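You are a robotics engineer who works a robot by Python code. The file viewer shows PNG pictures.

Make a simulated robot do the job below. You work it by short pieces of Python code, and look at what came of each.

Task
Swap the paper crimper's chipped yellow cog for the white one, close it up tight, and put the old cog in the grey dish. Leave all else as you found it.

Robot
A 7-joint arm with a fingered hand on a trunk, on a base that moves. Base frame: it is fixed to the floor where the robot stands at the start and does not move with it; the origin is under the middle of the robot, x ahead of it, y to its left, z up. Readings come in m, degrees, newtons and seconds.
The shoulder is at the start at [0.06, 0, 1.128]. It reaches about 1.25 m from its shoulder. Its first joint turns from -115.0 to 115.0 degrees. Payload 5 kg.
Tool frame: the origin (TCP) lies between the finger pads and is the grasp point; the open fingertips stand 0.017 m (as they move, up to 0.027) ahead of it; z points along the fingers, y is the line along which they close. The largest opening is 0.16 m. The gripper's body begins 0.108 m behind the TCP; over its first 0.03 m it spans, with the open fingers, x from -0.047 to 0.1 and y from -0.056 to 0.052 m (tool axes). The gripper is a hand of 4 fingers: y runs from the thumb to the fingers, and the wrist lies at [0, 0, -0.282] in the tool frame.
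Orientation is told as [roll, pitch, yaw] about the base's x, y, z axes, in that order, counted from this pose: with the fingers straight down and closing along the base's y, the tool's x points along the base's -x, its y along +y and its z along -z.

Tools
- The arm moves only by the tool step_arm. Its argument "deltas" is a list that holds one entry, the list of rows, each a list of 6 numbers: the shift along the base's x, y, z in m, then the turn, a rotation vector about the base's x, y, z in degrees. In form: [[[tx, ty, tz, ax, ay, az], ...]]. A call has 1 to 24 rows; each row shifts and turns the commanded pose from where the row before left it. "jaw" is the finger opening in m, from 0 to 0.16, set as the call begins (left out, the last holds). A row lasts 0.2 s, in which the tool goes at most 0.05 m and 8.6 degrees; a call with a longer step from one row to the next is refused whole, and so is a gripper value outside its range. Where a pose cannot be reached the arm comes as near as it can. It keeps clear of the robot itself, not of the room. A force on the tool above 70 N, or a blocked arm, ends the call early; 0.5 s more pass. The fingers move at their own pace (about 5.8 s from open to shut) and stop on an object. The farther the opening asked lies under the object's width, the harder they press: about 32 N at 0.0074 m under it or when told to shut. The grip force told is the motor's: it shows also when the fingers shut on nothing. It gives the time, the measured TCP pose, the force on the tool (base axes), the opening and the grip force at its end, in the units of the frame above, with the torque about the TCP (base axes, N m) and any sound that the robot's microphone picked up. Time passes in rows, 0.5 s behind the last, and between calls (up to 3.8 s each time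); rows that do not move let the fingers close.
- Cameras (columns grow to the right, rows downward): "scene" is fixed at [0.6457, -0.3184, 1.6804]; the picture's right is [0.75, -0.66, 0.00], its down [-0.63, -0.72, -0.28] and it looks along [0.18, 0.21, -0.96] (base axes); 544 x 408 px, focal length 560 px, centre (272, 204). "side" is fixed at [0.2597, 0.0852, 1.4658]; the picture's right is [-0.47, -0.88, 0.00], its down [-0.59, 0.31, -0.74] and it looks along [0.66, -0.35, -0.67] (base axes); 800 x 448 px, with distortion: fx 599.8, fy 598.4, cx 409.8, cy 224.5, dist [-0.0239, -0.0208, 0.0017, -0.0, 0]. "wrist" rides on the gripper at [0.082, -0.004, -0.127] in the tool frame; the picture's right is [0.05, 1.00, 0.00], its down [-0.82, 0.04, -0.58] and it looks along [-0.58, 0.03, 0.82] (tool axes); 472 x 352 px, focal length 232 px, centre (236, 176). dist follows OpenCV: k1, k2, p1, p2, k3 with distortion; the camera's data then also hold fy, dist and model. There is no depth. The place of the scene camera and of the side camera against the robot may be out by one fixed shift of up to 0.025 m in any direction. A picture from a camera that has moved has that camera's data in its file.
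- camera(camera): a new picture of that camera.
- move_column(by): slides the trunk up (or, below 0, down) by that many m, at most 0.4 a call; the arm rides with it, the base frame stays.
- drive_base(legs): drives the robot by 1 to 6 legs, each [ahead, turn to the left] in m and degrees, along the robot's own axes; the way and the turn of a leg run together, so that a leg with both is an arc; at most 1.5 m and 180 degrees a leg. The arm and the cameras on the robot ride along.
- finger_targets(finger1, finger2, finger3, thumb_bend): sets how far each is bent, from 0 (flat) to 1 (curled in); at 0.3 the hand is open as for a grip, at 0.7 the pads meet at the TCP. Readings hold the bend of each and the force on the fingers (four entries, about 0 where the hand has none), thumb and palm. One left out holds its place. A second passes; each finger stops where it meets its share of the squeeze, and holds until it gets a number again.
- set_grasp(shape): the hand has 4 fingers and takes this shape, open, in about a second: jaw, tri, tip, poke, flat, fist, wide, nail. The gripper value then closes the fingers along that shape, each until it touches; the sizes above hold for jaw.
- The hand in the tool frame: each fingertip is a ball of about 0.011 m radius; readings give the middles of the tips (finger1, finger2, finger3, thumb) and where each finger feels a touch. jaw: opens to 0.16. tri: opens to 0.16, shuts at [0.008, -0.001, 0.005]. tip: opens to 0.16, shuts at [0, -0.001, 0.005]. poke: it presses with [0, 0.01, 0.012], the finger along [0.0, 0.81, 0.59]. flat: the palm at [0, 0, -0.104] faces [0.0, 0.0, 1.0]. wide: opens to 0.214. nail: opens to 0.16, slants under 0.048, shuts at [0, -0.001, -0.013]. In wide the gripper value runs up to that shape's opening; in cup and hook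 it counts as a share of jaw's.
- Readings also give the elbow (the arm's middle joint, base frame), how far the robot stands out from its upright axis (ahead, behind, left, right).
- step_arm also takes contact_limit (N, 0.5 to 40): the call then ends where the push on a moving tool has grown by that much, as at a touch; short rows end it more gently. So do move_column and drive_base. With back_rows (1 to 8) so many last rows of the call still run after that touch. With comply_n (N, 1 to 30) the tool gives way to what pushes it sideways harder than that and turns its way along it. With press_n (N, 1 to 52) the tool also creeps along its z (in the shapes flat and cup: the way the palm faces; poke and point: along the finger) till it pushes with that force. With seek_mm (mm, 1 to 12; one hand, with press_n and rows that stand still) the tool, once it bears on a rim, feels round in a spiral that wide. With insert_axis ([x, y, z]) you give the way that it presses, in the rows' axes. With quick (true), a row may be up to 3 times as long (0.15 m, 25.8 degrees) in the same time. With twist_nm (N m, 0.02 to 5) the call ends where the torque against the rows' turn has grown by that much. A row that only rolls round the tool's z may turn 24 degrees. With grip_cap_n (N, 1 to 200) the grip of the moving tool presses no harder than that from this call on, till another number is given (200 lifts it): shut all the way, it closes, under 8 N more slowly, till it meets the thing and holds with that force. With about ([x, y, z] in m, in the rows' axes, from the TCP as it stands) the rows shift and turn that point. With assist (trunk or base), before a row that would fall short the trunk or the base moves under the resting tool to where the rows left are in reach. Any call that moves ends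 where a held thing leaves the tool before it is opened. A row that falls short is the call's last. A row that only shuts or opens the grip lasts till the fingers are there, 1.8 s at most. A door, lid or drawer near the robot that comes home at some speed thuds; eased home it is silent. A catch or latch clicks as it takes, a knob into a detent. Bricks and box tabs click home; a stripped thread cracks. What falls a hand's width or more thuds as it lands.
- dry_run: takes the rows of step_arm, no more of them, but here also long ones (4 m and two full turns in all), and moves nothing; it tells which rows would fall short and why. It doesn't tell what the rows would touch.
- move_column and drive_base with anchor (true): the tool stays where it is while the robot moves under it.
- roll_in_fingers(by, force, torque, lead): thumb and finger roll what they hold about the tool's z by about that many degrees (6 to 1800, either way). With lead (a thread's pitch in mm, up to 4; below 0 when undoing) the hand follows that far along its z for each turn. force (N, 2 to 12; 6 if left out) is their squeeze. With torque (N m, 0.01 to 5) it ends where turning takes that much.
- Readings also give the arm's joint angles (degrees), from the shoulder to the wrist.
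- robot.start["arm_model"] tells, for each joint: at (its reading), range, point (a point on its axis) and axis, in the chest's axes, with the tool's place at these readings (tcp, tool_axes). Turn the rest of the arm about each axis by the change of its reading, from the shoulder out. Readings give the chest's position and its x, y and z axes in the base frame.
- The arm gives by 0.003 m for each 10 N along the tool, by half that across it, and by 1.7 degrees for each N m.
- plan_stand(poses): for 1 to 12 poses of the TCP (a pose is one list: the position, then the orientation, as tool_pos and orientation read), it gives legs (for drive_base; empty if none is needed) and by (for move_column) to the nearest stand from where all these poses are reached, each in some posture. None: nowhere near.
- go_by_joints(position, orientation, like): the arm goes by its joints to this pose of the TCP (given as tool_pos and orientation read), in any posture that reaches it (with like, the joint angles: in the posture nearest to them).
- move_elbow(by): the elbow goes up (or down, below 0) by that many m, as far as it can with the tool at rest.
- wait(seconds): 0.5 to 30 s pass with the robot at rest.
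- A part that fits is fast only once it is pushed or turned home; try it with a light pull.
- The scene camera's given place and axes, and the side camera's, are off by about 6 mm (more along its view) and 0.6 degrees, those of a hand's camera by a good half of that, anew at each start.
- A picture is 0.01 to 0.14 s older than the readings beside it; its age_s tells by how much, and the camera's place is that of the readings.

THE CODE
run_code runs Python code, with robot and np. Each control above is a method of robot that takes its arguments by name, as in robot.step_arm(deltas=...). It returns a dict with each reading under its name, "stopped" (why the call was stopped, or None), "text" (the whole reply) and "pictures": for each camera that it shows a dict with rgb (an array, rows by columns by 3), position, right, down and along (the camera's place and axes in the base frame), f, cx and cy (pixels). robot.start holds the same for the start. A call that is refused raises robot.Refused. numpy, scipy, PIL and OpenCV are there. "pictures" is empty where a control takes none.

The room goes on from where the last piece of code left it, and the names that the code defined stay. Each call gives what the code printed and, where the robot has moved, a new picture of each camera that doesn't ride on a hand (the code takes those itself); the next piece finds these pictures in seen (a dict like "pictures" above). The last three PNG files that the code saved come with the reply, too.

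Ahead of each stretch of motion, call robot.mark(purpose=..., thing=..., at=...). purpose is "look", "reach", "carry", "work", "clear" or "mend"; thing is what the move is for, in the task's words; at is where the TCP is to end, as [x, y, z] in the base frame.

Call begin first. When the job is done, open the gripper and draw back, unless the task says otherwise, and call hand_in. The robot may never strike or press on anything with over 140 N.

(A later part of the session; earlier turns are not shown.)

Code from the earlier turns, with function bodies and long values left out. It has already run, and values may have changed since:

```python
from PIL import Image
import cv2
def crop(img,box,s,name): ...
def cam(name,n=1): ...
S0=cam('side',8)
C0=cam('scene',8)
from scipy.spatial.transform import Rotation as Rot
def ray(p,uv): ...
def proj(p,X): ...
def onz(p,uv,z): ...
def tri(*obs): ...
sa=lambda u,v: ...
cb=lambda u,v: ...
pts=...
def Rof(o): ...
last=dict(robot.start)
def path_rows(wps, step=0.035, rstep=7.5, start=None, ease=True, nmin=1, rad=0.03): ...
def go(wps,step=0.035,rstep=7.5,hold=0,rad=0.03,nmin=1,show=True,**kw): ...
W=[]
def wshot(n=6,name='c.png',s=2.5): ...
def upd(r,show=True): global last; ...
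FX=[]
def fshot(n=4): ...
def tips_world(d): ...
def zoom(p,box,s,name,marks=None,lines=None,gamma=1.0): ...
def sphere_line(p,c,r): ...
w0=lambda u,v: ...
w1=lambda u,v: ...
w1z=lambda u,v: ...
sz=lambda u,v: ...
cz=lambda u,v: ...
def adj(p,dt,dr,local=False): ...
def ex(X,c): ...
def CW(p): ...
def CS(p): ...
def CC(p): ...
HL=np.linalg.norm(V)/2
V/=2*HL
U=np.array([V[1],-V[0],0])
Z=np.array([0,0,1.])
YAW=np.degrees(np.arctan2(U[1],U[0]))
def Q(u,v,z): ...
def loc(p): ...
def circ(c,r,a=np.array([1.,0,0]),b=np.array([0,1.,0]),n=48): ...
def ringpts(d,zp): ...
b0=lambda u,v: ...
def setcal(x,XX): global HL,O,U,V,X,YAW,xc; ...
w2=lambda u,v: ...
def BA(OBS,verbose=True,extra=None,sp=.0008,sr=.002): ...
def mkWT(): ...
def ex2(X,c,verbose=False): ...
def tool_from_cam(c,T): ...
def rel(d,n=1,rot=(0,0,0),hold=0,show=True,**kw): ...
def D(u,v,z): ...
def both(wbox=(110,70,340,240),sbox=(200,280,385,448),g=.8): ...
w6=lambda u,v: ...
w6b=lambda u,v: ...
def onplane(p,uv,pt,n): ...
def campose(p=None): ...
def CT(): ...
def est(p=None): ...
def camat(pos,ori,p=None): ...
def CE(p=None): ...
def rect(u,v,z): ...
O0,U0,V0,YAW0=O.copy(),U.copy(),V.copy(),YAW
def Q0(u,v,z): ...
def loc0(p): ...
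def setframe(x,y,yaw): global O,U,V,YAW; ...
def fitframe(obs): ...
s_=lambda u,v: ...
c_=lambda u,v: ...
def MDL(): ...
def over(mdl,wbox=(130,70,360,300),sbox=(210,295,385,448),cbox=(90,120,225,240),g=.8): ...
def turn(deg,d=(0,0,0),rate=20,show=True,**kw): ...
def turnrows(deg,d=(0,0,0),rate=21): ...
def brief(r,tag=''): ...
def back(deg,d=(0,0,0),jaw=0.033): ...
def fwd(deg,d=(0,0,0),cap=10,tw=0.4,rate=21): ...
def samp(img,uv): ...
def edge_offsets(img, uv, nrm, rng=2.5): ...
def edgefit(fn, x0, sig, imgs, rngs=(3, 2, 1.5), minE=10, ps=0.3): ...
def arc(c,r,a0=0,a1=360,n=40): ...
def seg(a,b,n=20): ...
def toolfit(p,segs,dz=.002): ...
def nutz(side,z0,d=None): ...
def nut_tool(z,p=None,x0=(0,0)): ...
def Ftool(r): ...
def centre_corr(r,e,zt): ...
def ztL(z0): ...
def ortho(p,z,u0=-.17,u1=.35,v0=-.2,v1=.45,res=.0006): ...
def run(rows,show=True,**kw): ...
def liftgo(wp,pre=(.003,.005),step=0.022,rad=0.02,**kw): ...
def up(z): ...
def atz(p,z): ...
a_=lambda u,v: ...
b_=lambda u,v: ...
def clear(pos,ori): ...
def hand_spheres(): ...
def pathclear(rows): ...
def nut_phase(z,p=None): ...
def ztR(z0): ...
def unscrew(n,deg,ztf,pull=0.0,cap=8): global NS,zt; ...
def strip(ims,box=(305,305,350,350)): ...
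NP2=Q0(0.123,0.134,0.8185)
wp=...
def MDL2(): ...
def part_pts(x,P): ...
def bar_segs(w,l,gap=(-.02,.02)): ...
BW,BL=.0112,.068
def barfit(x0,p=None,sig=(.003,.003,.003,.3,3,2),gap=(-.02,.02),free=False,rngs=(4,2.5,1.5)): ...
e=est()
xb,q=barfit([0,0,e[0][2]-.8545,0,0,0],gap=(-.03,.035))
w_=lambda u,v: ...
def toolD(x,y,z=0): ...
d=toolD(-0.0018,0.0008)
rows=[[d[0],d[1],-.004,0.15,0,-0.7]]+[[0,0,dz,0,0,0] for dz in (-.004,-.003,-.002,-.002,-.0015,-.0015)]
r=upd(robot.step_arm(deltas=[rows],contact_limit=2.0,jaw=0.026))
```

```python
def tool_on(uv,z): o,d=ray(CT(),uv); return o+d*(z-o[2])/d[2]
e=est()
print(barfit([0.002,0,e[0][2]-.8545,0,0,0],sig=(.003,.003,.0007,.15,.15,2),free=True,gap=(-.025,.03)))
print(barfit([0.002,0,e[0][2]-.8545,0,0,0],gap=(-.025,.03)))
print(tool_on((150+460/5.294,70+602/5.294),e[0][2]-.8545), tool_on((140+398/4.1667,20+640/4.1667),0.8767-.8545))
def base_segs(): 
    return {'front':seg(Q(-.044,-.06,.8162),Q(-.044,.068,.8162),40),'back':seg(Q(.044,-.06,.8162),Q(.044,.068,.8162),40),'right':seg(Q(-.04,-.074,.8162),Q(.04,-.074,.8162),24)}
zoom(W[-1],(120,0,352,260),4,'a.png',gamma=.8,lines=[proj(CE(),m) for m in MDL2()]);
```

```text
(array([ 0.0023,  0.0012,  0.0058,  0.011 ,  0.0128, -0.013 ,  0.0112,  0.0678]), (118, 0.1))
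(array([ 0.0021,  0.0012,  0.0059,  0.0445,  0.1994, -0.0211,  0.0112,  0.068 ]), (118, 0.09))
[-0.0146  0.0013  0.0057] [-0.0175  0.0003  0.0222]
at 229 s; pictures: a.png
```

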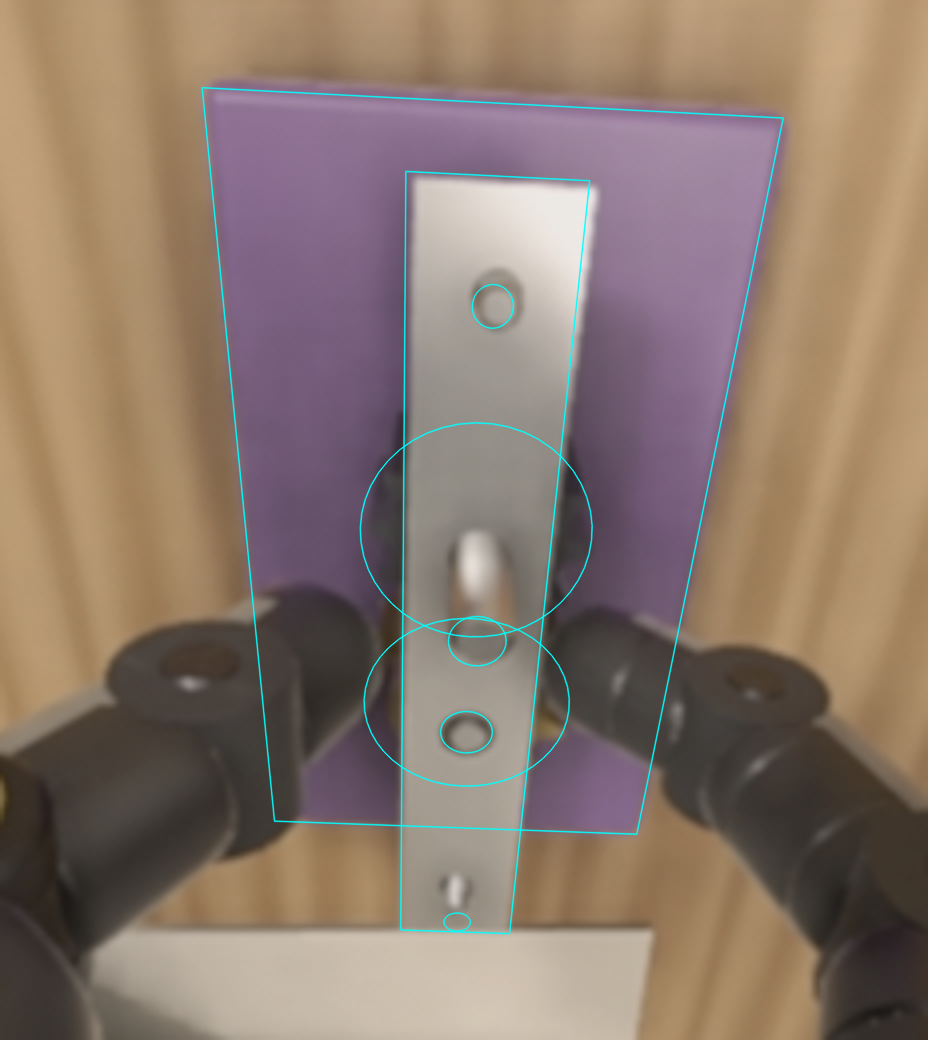

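```python
d=toolD(0.0019,0.0012)
r=upd(robot.step_arm(deltas=[[[d[0],d[1],-.0003,0,0,0],[0]*6,[0]*6,[0]*6]],jaw=0.0,grip_cap_n=10)); print(r['fingertips'])
wshot(name=None); fshot(); e=est(); print(e,loc(e[0])); print(barfit([0.0,0,e[0][2]-.8545,0,0,0],gap=(-.025,.03))); both(wbox=(120,0,352,260))
```

```text
t 230.1 pos [0.7014, 0.0211, 0.8584] ori [0.0, 0.3, -76.5] F [0.2, 0.1, 0.3] T [-0.02, 0.0, 0.0] w 0.0183 g 4.2 ff [0.0, 7.8, 0.0, 0.0, 7.7, 0.1] stop None
    {'mean force': [0.26, -0.54, 0.58], 'touch': [None, [-0.0001, 0.0112, 0.006], None, [0.0, -0.0113, 0.0037]]}
[[0.0295, 0.1136, -0.0061], [0.0008, 0.0191, 0.006], [-0.0296, 0.1128, -0.0058], [0.0, -0.0197, 0.0036]]
W 46
FX 41
(array([0.7015, 0.0203, 0.8581]), array([  0.0777,   0.232 , -76.4605])) [0.0017 0.0003 0.8581]
(array([-0.0003, -0.    ,  0.0049,  0.03  , -0.106 , -0.427 ,  0.0112,  0.068 ]), (118, 0.1))
at 230 s; pictures: scene, side, a.png, b.png
```

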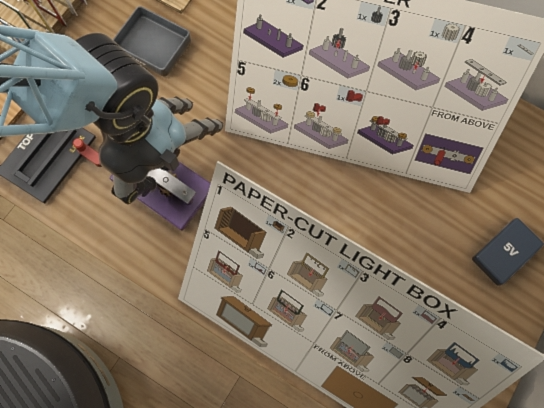

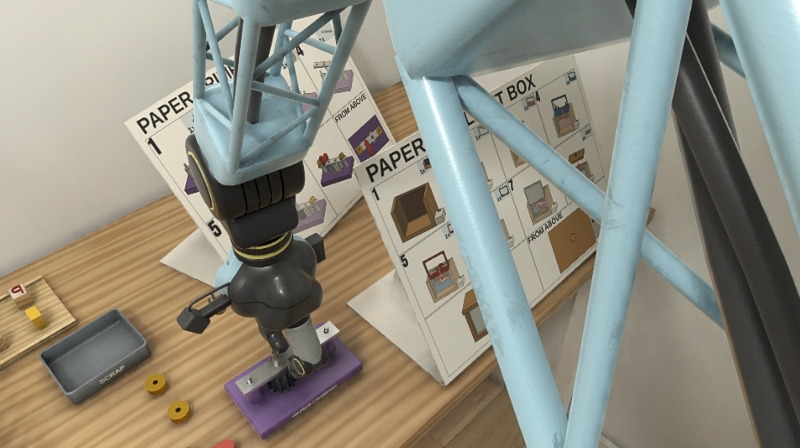

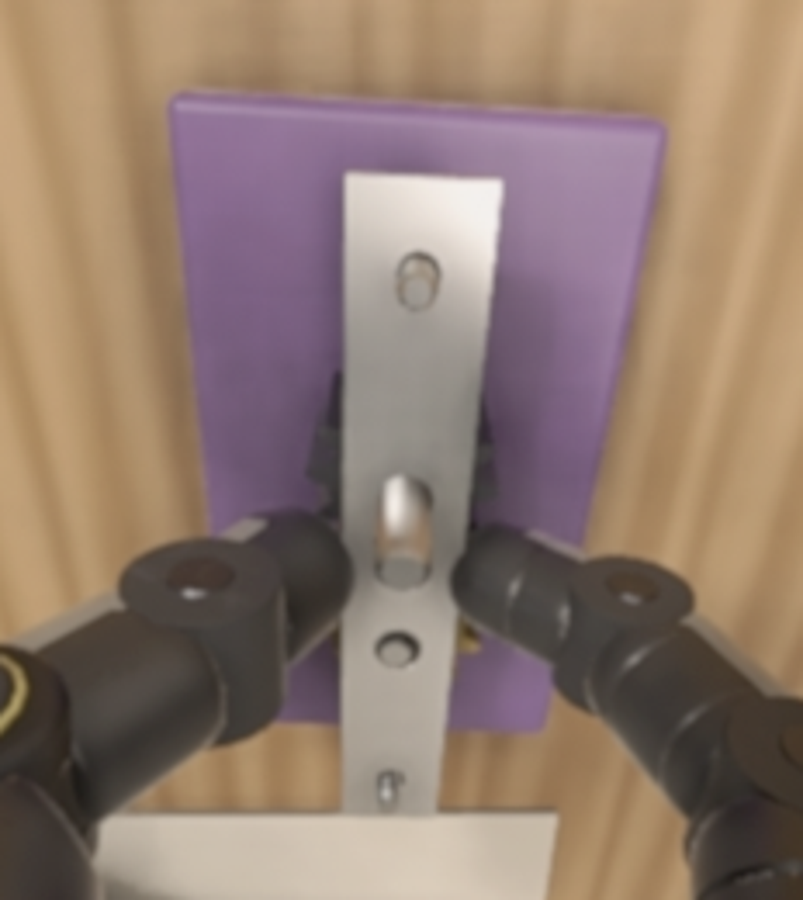

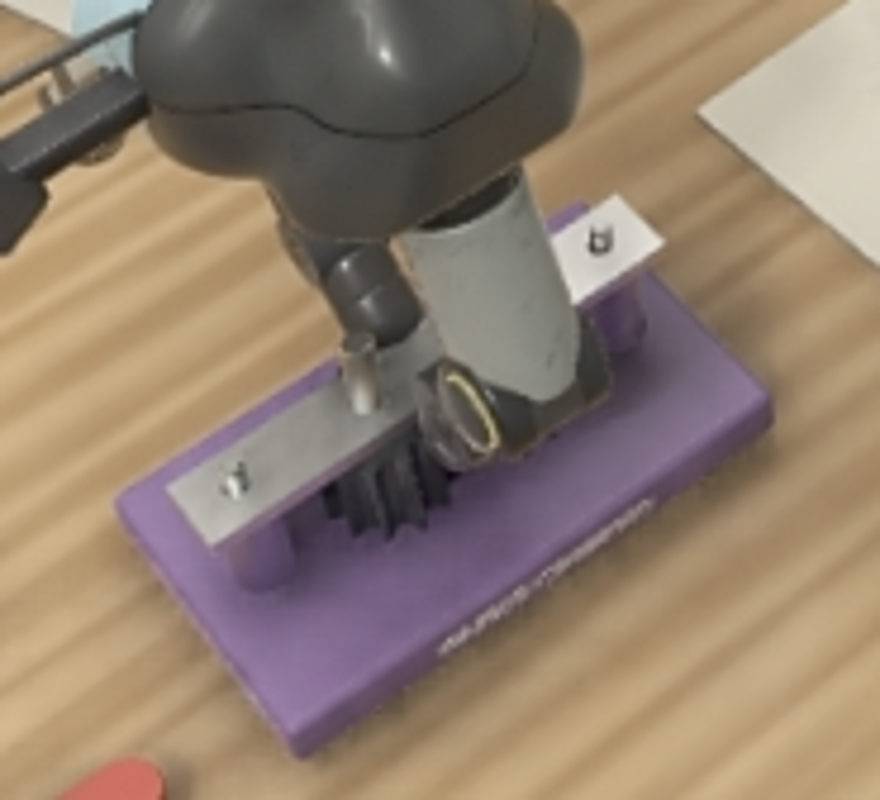

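```python
ps=CS(FX[-1]['side'])
def nutpos(p,c0,z=.8125):
    x,q=edgefit(lambda x:[('s',proj(p,arc([x[0],x[1],z],x[2],-90,100)))],[c0[0],c0[1],.0127],[.004,.004,.0002],{'s':p['rgb']}); return np.array([x[0],x[1],z]),q
n1,q1=nutpos(ps,onz(ps,(178.3,409.8),.8125)); n2,q2=nutpos(ps,onz(ps,(155.3,382.5),.8125)); print(loc0(n1),loc0(n2),q1,q2)
BP=(n1+n2)/2; BP[2]=0.823
robot.mark(purpose='carry',thing='top bar of the paper crimper',at=BP.tolist())
d=toolD(-0.0006,0)
r=upd(robot.step_arm(deltas=[[[d[0],d[1],.002,0,0,0]]+[[0,0,.004,0,0,0]]*4],contact_limit=5))
wshot(name=None); fshot(); e=est(); print(e,loc(e[0])); print(barfit([0.0,0,0.005,0,0,0],gap=(-.025,.03))); both(wbox=(120,0,352,260))
```

```text
[0.0663 0.1323 0.8125] [0.1212 0.1334 0.8125] (40, 0.1) (40, 0.12)
t 231.6 pos [0.7005, 0.0204, 0.8784] ori [0.0, 0.3, -76.5] F [-0.3, 1.3, -0.8] T [-0.01, 0.05, 0.0] w 0.018 g 4.4 ff [0.1, 4.0, 0.1, 0.0, 4.2, 0.0] stop None
    {'touch': [None, [-0.0009, 0.0111, 0.0056], None, [0.0003, -0.0118, 0.0047]]}
W 47
FX 42
(array([0.7008, 0.0198, 0.8786]), array([  0.033 ,   0.2283, -76.4756])) [ 0.0009 -0.0001  0.8786]
(array([-0.0002, -0.0001,  0.0046, -0.0075,  0.6095, -0.3669,  0.0111,  0.068 ]), (117, 0.06))
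at 232 s; pictures: scene, side, a.png, b.png
```

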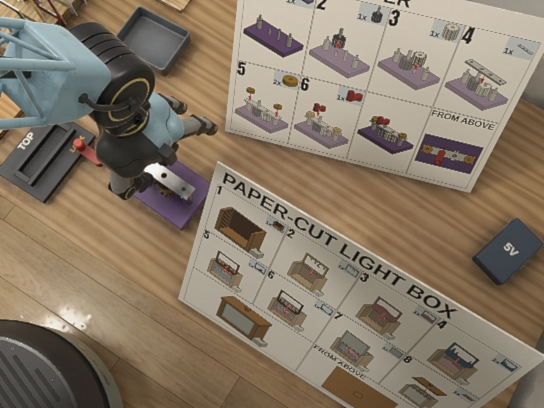

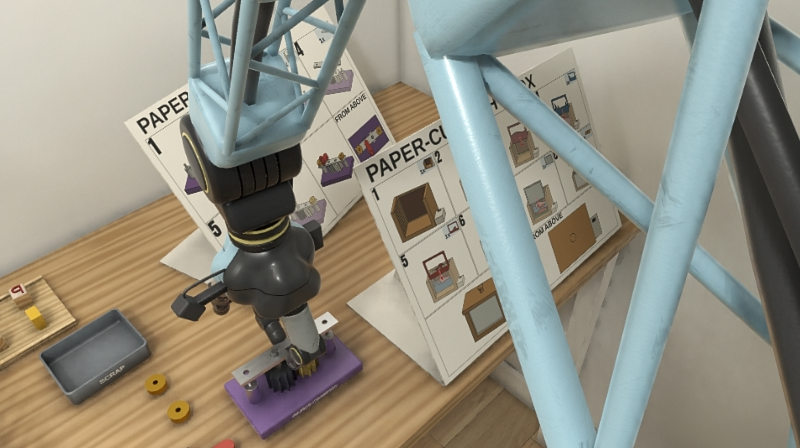

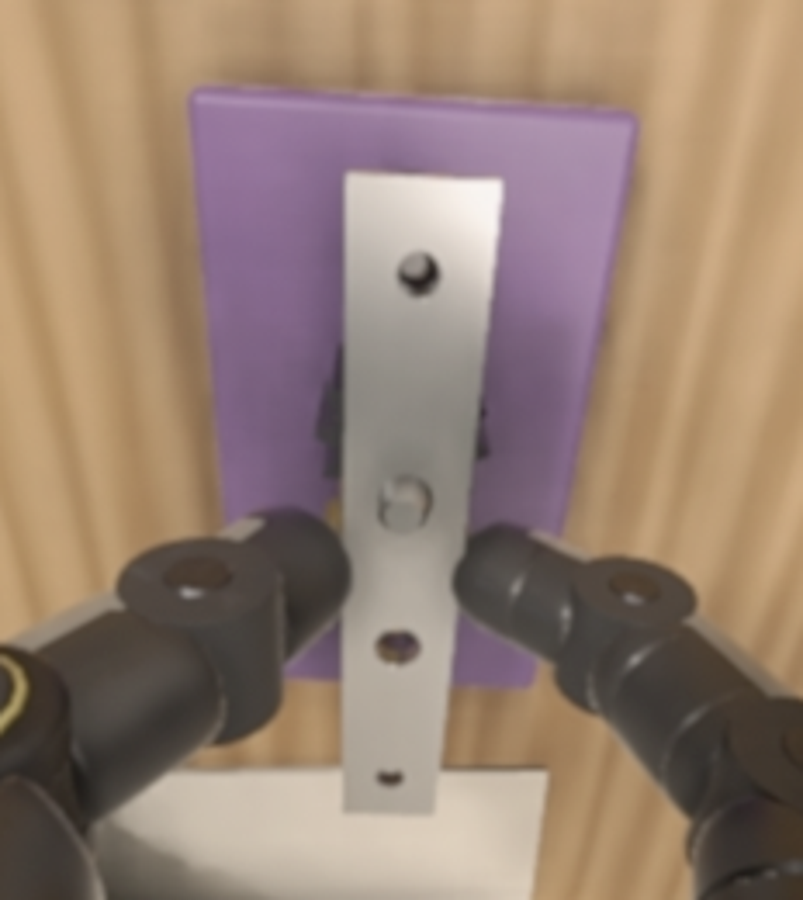

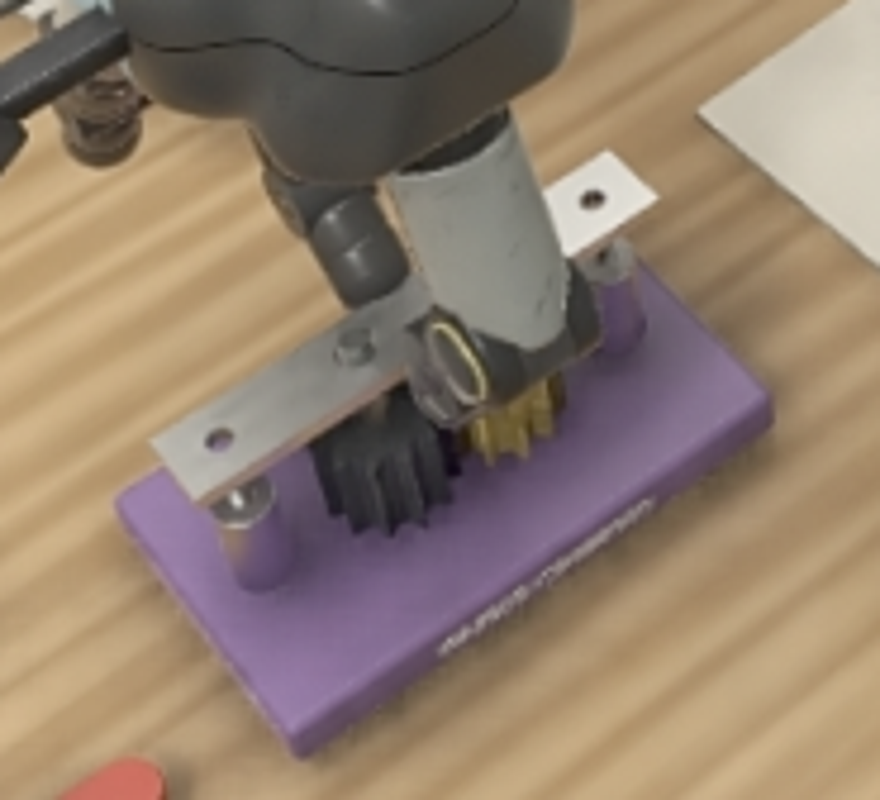

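```python
YB=YAW0+1.1
wp=[(up(0.912),None),(atz(BP,0.905),[0,0,YB-8]),(atz(BP,0.836),[0,0,YB])]
p0,o0=est(); pre=(.003,.005,.006)
rows=[[0,0,d,0,0,0] for d in pre]+path_rows(wp,step=0.016,rstep=6.5,rad=0.015,start=(p0+Z*sum(pre),o0)); print(len(rows),pathclear(rows))
if len(rows)>24: rows=[[0,0,d,0,0,0] for d in pre]+path_rows(wp,step=0.018,rstep=7,rad=0.015,start=(p0+Z*sum(pre),o0)); print(len(rows))
r=run(rows)
wshot(name='a.png',s=2); fshot(); e=est(); print(e,loc0(e[0])); print(barfit([0.0,0,0.005,0,0,0],gap=(-.025,.03))); zoom(FX[-1]['side'],(90,290,385,448),4.5,'b.png',gamma=.8);
```

```text
23 [0.064 0.043]
t 236.6 pos [0.7439, 0.1681, 0.8372] ori [0.5, 0.2, 18.3] F [0.6, -0.2, -0.6] T [0.02, -0.04, -0.01] w 0.018 g 4.6 ff [0.0, 4.0, 0.0, 0.1, 4.0, 0.0] stop None
    {'touch': [None, [0.0002, 0.0107, 0.0059], None, [0.0, -0.0104, 0.0045]]}
W 48
FX 43
(array([0.744 , 0.1683, 0.837 ]), array([ 0.421 ,  0.0862, 18.2638])) [0.0927 0.1321 0.837 ]
(array([-0.0005, -0.0001,  0.0057,  0.0344, -0.8572, -0.1911,  0.0113,  0.068 ]), (118, 0.09))
at 237 s; pictures: scene, side, a.png, b.png
```

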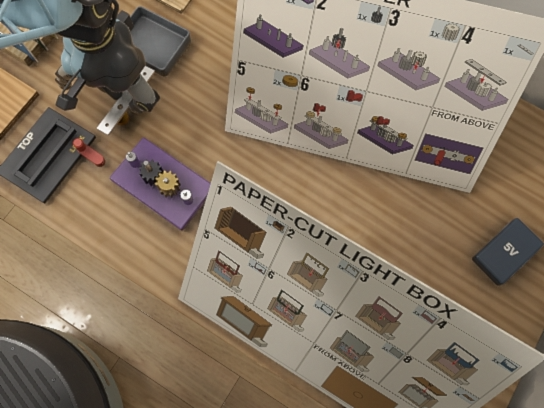

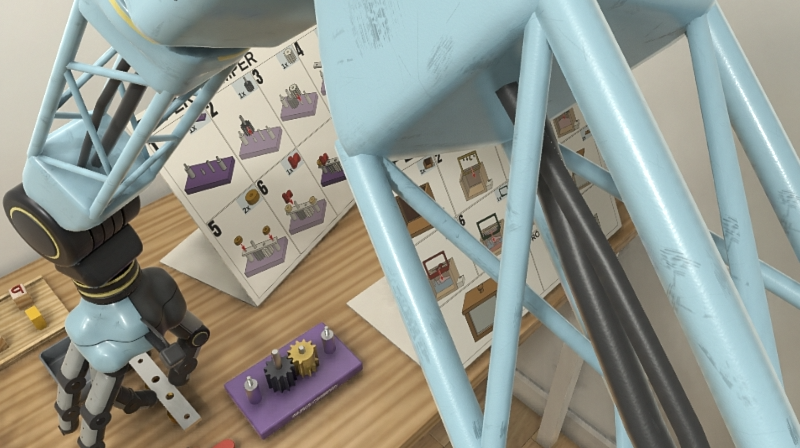

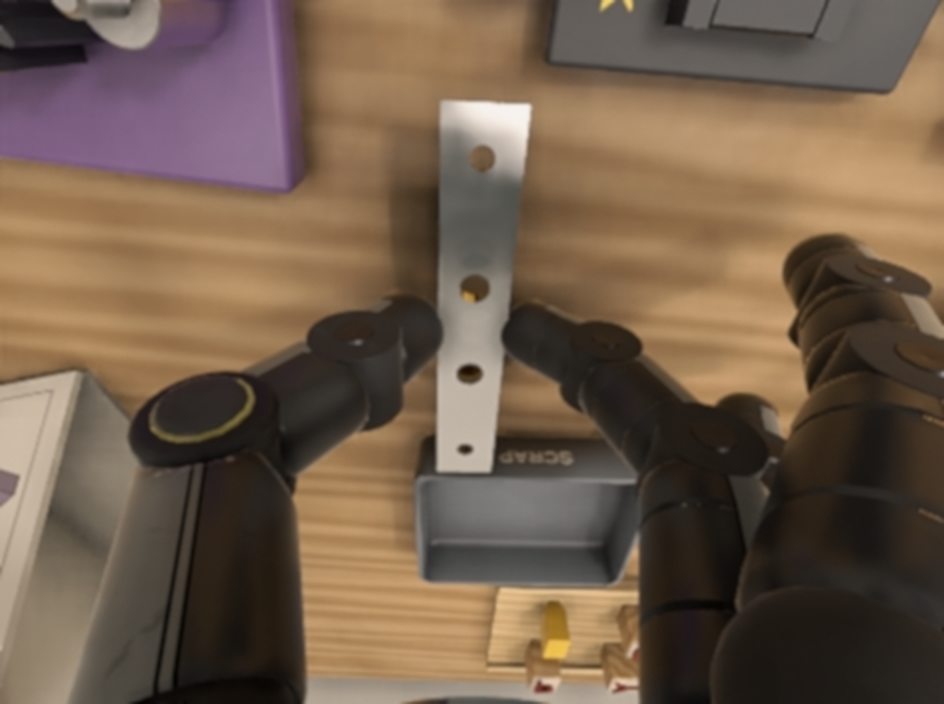

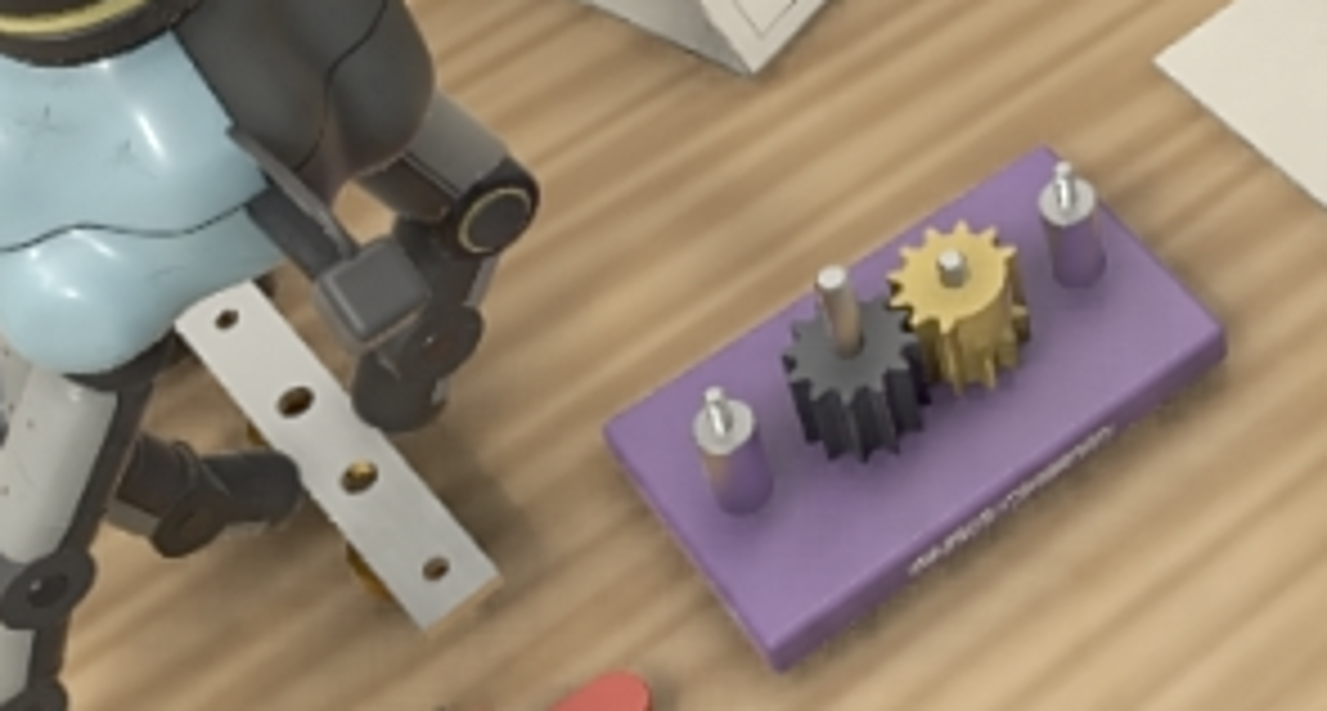

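```python
d=U0*0.0008+V0*0.0006
rows=[[d[0],d[1],-.005,-0.4,-0.1,0]]+[[0,0,dz,0,0,0] for dz in (-.004,-.002,-.0015,-.001,-.001)]
r=upd(robot.step_arm(deltas=[rows],contact_limit=2.0))
wshot(name=None); e=est(); xb,q=barfit([0.0,0,0.005,0,0,0],gap=(-.025,.03)); print(e,xb,q,e[0][2]-xb[2])
def cogview(p,c,z,half=.045,res=.00012):
    vv,uu=np.meshgrid(np.arange(half,-half,-res),np.arange(half*.6,-half*.6,-res))
    Xw=atz(c,z)+uu[...,None]*U+vv[...,None]*V
    uv=proj(p,Xw.reshape(-1,3)).reshape(*uu.shape,2).astype(np.float32)-.5
    im=cv2.remap((255*(p['rgb']/255.)**.65).astype(np.uint8),uv[...,0],uv[...,1],cv2.INTER_CUBIC)
    return im
ims=[cogview(p,Q(0,0,0),.847) for p in (CS(FX[-1]['side']),CC(FX[-1]['scene']))]
for im in ims:
    for v in (.0167,-.0167): cv2.circle(im,(int((.045-v)/.00012),int(.027/.00012)),int(.019/.00012),(0,255,255),1)
Image.fromarray(np.vstack(ims)).save('a.png')
```

```text
t 238.1 pos [0.7457, 0.1696, 0.8222] ori [-0.3, 0.2, 18.3] F [-1.0, -0.9, 1.5] T [-0.01, 0.0, 0.01] w 0.0181 g 4.3 ff [0.0, 4.5, 0.0, 0.0, 4.7, 0.1] stop None
    {'touch': [None, [0.0004, 0.0109, 0.0062], None, [0.0, -0.011, 0.0043]]}
W 49
(array([0.7457, 0.1699, 0.8211]), array([-0.275 ,  0.2338, 18.2745])) [-0.0004 -0.0002  0.0052  0.0375 -1.0143 -0.2326  0.0113  0.068 ] (118, 0.12) 0.8158898291947141
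at 238 s; pictures: scene, side, a.png
```

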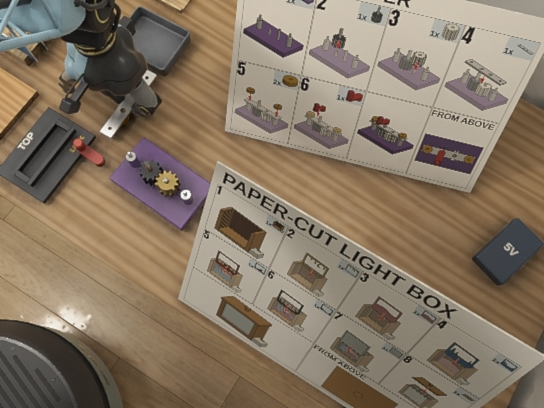

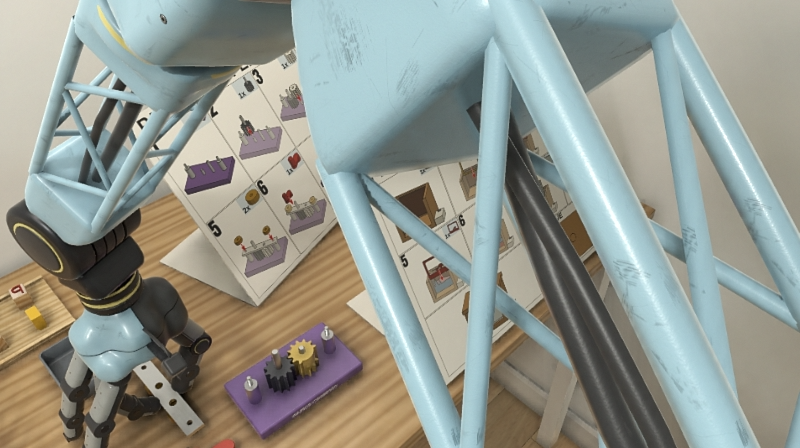

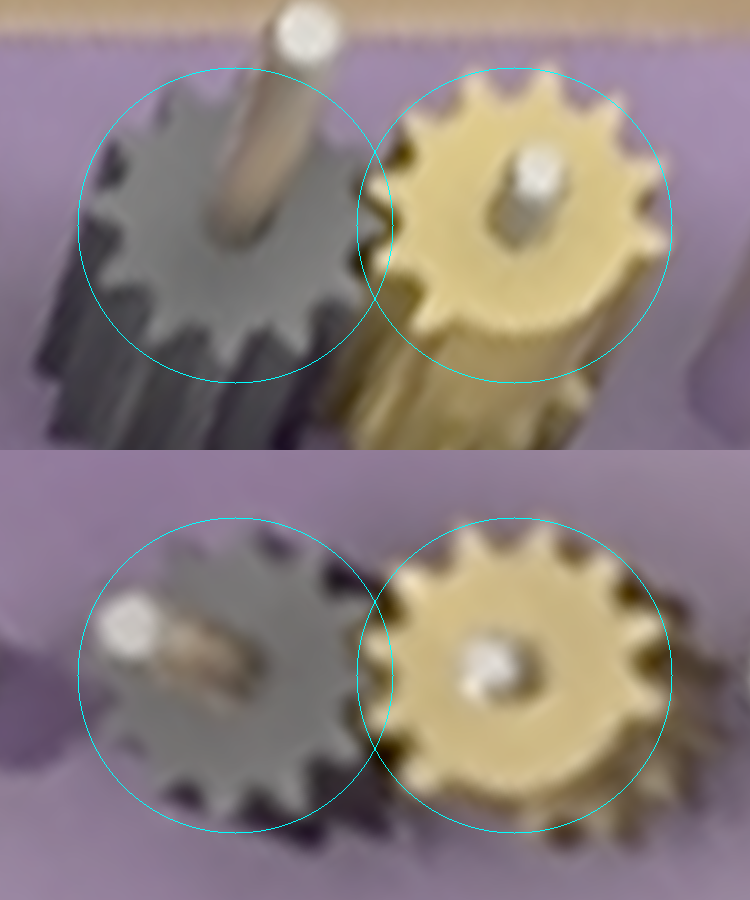

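```python
robot.mark(purpose='clear',thing='top bar of the paper crimper',at=atz(BP,0.86).tolist())
r=upd(robot.step_arm(deltas=[[[0]*6,[0,0,.003,0,0,0]]],jaw=0.036))
wshot(name=None); e=est(); xb,q=barfit([0.0,0,0.007,0,0,0],gap=(-.025,.03)); BPm=e[0]+Rof(e[1])@xb[:3]; YBm=e[1][2]-xb[5]; print(xb,q,BPm,YBm)
wp=[(up(0.85),[0,0,YB]),(atz(Q0(0.08,0.11,0),0.915),[0,0,-20]),(Q(0.0014,-0.0167,0.915),[0,0,YAW-90]),(Q(0.0014,-0.0167,0.868),[0,0,YAW-90])]
rows=path_rows(wp,step=0.022,rstep=8.,rad=0.02,start=est()); print(len(rows),pathclear(rows))
robot.mark(purpose='reach',thing='chipped yellow cog',at=Q(0.0014,-0.0167,0.8455).tolist())
r=run(rows,jaw=0.046); wshot(name=None); fshot(); print(est(),loc(est()[0]))
def MDL3(): return [circ(Q(0,.0167,.8478),.0187),circ(Q(0,-.0167,.8478),.0187),circ(Q(0,-.0167,.8555),.0033),circ(Q(0,HL,.8625),.0025),circ(Q(0,-HL,.8625),.0025),circ(Q(0,HL,.849),.007),circ(Q(0,-HL,.849),.007),circ(Q(0,.0167,.879),.0038),rect(.044,.074,.8167)]
over(MDL3(),wbox=(140,0,340,240),sbox=None,cbox=None)
```

```text
t 240.0 pos [0.7445, 0.1706, 0.823] ori [-0.3, 0.2, 18.3] F [0.2, 0.4, -0.2] T [0.02, 0.0, -0.03] w 0.0344 g 0.0 ff [0.0, 0.0, 0.1, 0.0, 0.1, 0.0] stop None
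W 50
[-0.001  -0.0015  0.0081  0.0068 -1.3528 -0.1949  0.0114  0.068 ] (118, 0.09) [0.7462 0.1699 0.8153] 18.42663814481773
17 [0.048 0.034]
t 243.9 pos [0.7046, 0.0033, 0.8693] ori [0.0, 0.0, -76.0] F [0.8, 0.3, 0.0] T [0.0, 0.0, -0.01] w 0.0435 g 0.0 ff [0.1, 0.0, 0.0, 0.0, 0.0, 0.0] stop None
W 51
FX 44
(array([0.7056, 0.0021, 0.8697]), array([  0.0587,   0.0141, -75.9762])) [ 0.0013 -0.0183  0.8697]
at 244 s; pictures: scene, side, a.png
```

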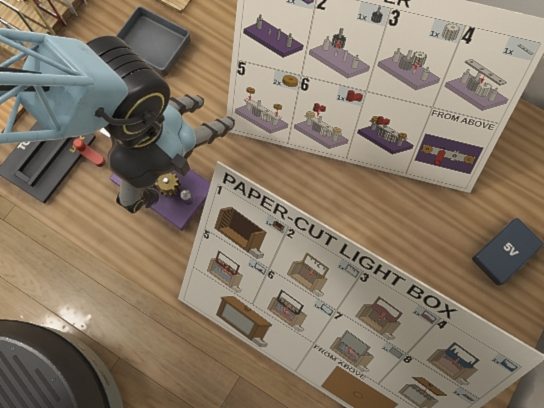

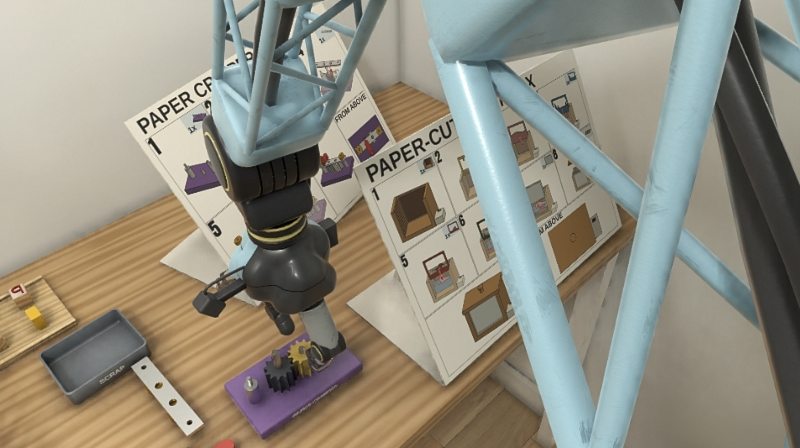

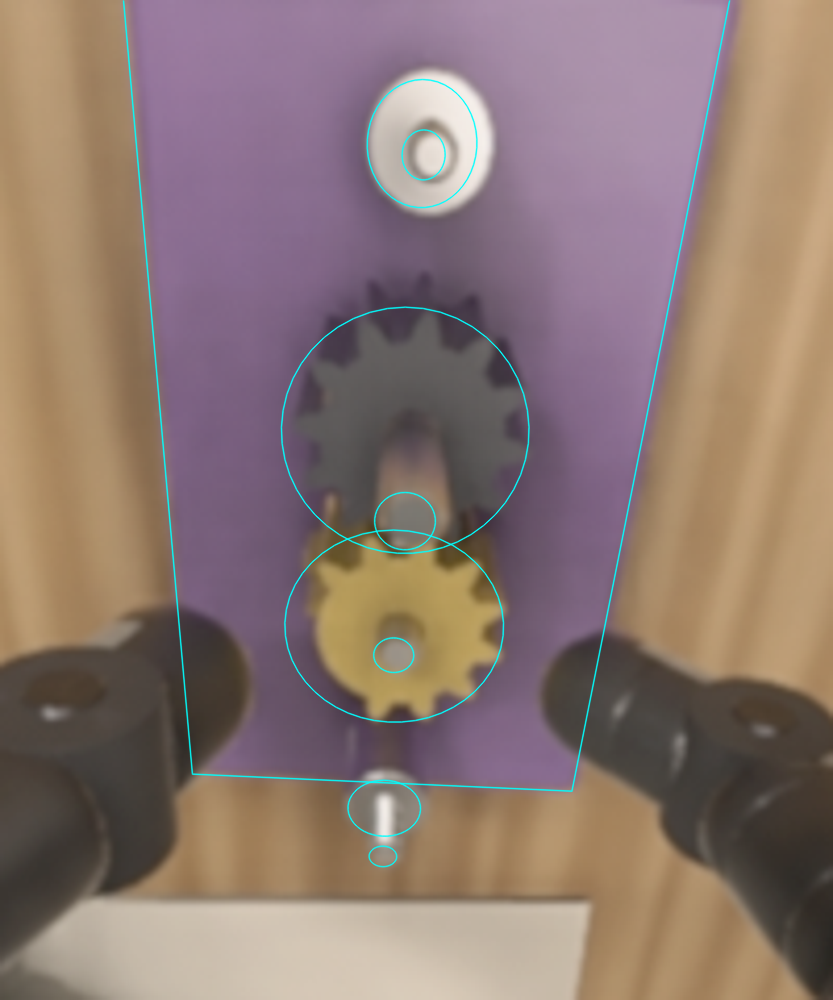

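```python
d=D(0.0008,0.0014,0)
rows=[[d[0],d[1],-.005,0,0,0]]+[[0,0,dz,0,0,0] for dz in (-.005,-.005,-.005,-.004)]
r=upd(robot.step_arm(deltas=[rows],contact_limit=3.0))
if not r['stopped']:
    r=rel([0,0,0],jaw=0.0,grip_cap_n=9)
wshot(name=None); fshot(); print(est(),loc(est()[0])); over(MDL3(),wbox=(140,0,340,240),sbox=None,cbox=None)
```

```text
t 245.3 pos [0.7068, 0.0053, 0.8454] ori [0.0, 0.0, -75.9] F [-0.5, -0.7, -0.6] T [0.0, 0.01, -0.01] w 0.0435 g 0.1 ff [0.0, 0.1, 0.0, 0.0, 0.1, 0.0] stop None
t 247.0 pos [0.7069, 0.0053, 0.8455] ori [0.1, 0.0, -75.9] F [1.0, 0.8, 0.7] T [0.02, -0.04, -0.02] w 0.0263 g 9.0 ff [0.0, 8.5, 0.1, 0.0, 7.3, 0.0] stop None
    {'mean force': [0.56, 0.19, 0.09], 'touch': [None, [-0.0002, 0.0151, 0.0054], None, [-0.0009, -0.0157, 0.004]]}
W 52
FX 45
(array([0.7067, 0.0045, 0.8451]), array([  0.1159,  -0.0482, -75.9027])) [ 0.0029 -0.0163  0.8451]
at 247 s; pictures: scene, side, a.png
```

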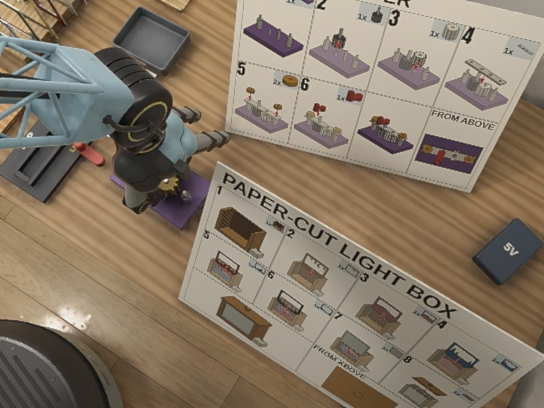

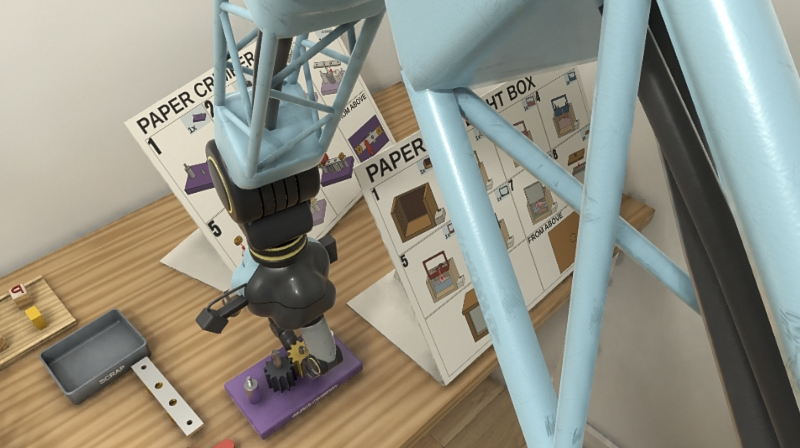

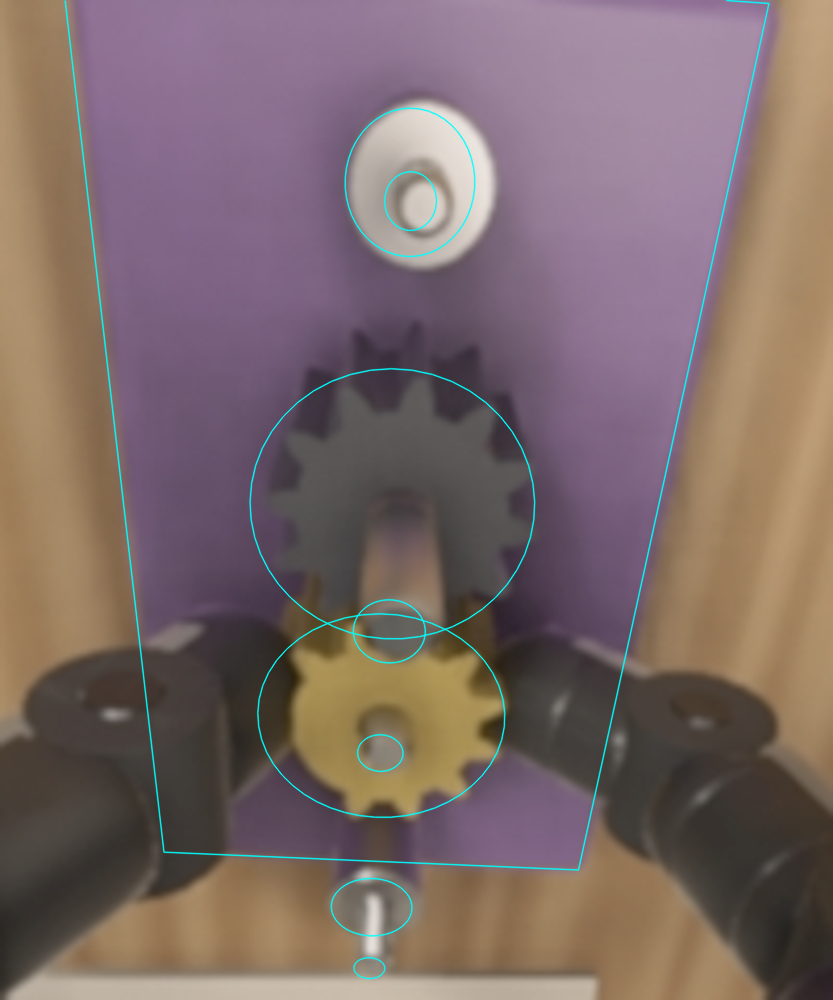

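```python
ps=CS(S0); pc=CC(C0); pw=CE(W[25]); a_=lambda u,v:(u/3,40+v/3)
for k,uv in {'dFR':(626,708),'dFL':(977,709),'dBR':(642,838),'dBL':(930,838)}.items(): Xp,e_=tri((ps,pts[k][0]),(pc,pts[k][1]),(pw,a_(*uv))); print(k,loc0(Xp),e_)
DP=Q0(0.214,0.168,0.833)
robot.mark(purpose='carry',thing='chipped yellow cog to the grey dish',at=DP.tolist())
r=upd(robot.step_arm(deltas=[[[0,0,.003,0,0,0]]+[[0,0,.005,0,0,0]]*3],contact_limit=4))
wshot(name=None); fshot(); print(est(),loc(est()[0])); over(MDL3(),wbox=(140,0,340,240),cbox=None)
```

```text
dFR [0.1727 0.1147 0.8273] [0.0013, 0.0021, 0.0012]
dFL [0.171  0.2188 0.8259] [0.0006, 0.0005, 0.0002]
dBR [0.2584 0.1189 0.8253] [0.0003, 0.0006, 0.0009]
dBL [0.2539 0.2228 0.8243] [0.0003, 0.002, 0.0017]
t 248.3 pos [0.7054, 0.005, 0.8633] ori [0.1, 0.0, -75.9] F [1.8, 2.5, -0.9] T [0.03, -0.02, -0.03] w 0.0258 g 9.4 ff [0.0, 8.9, 0.0, 0.0, 6.8, 0.1] stop None
    {'touch': [None, [-0.0006, 0.0163, 0.0061], None, [0.0, -0.0157, 0.0037]]}
W 53
FX 46
(array([0.7063, 0.0038, 0.8631]), array([  0.1185,  -0.0551, -75.9388])) [ 0.0024 -0.0169  0.8631]
at 248 s; pictures: scene, side, a.png, b.png
```

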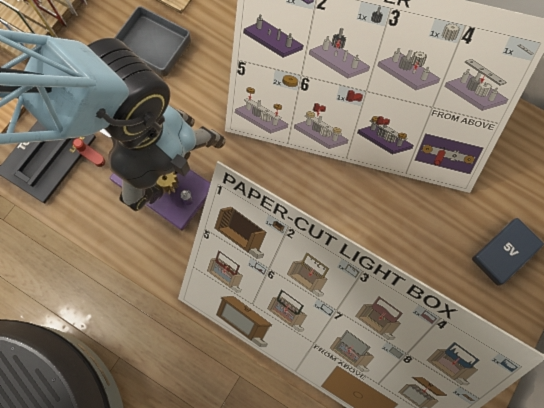

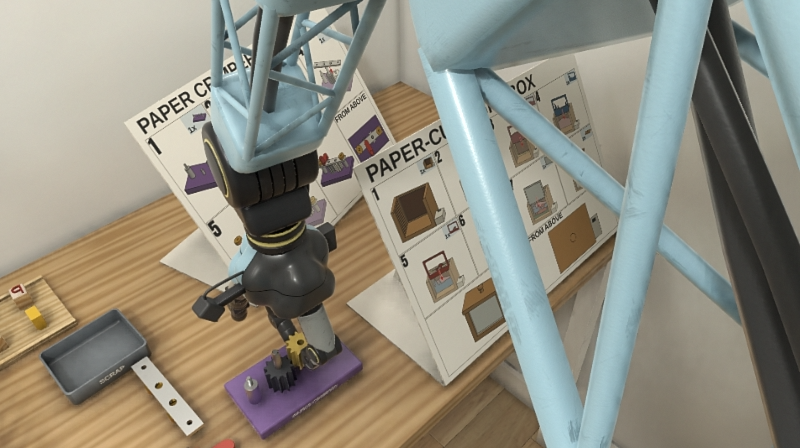

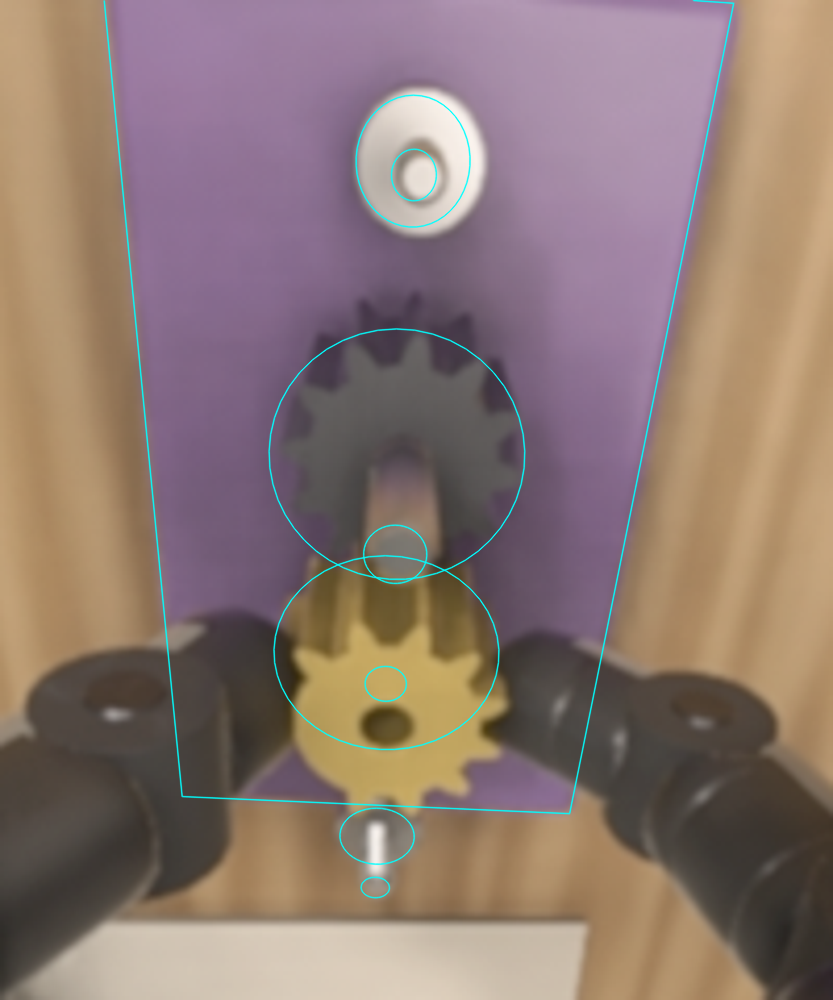

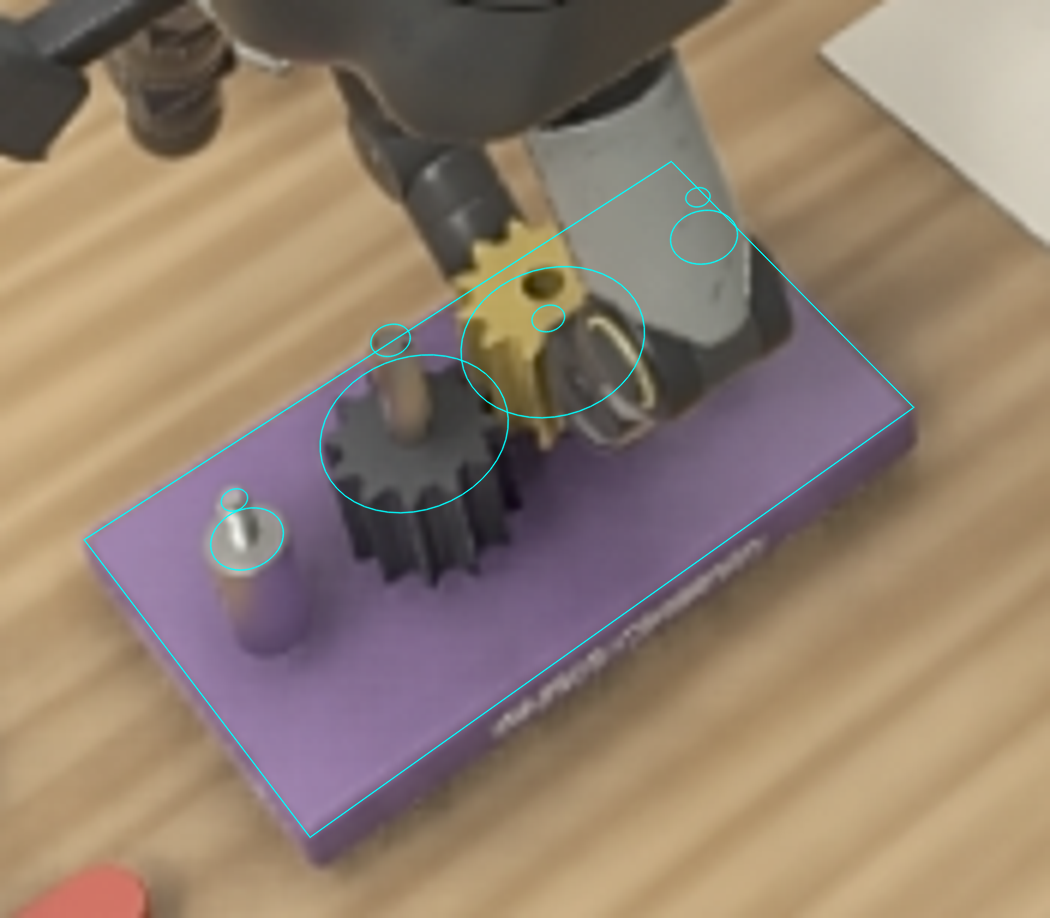

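```python
p0,o0=est(); pre=[[.0003,.0004,.005,0,0,0]]+[[0,0,.008,0,0,0]]*3
wp=[(up(0.93),None),(Q0(0.07,0.09,0.93),[0,0,-25]),(atz(DP,0.91),[0,0,YAW0]),(atz(DP,0.848),[0,0,YAW0])]
rows=pre+path_rows(wp,step=0.024,rstep=8,rad=0.02,start=(p0+np.sum(pre,0)[:3],o0)); print(len(rows),pathclear(rows))
r=run(rows)
wshot(name='a.png',s=2); fshot(); e=est(); print(e,loc0(e[0])); over(MDL3(),wbox=None,cbox=None)
```

```text
22 [0.049 0.033]
t 253.3 pos [0.8492, 0.239, 0.8476] ori [-0.2, 0.0, 17.0] F [0.2, 0.1, 0.0] T [0.0, 0.0, 0.06] w 0.0258 g 8.6 ff [0.0, 8.3, 0.1, 0.1, 8.2, 0.0] stop None
    {'touch': [None, [-0.0011, 0.0158, 0.006], None, [-0.0001, -0.0161, 0.0045]]}
W 54
FX 47
(array([0.8493, 0.239 , 0.8478]), array([-0.2668, -0.0669, 16.9621])) [0.2142 0.1686 0.8478]
at 253 s; pictures: scene, side, a.png, b.png
```

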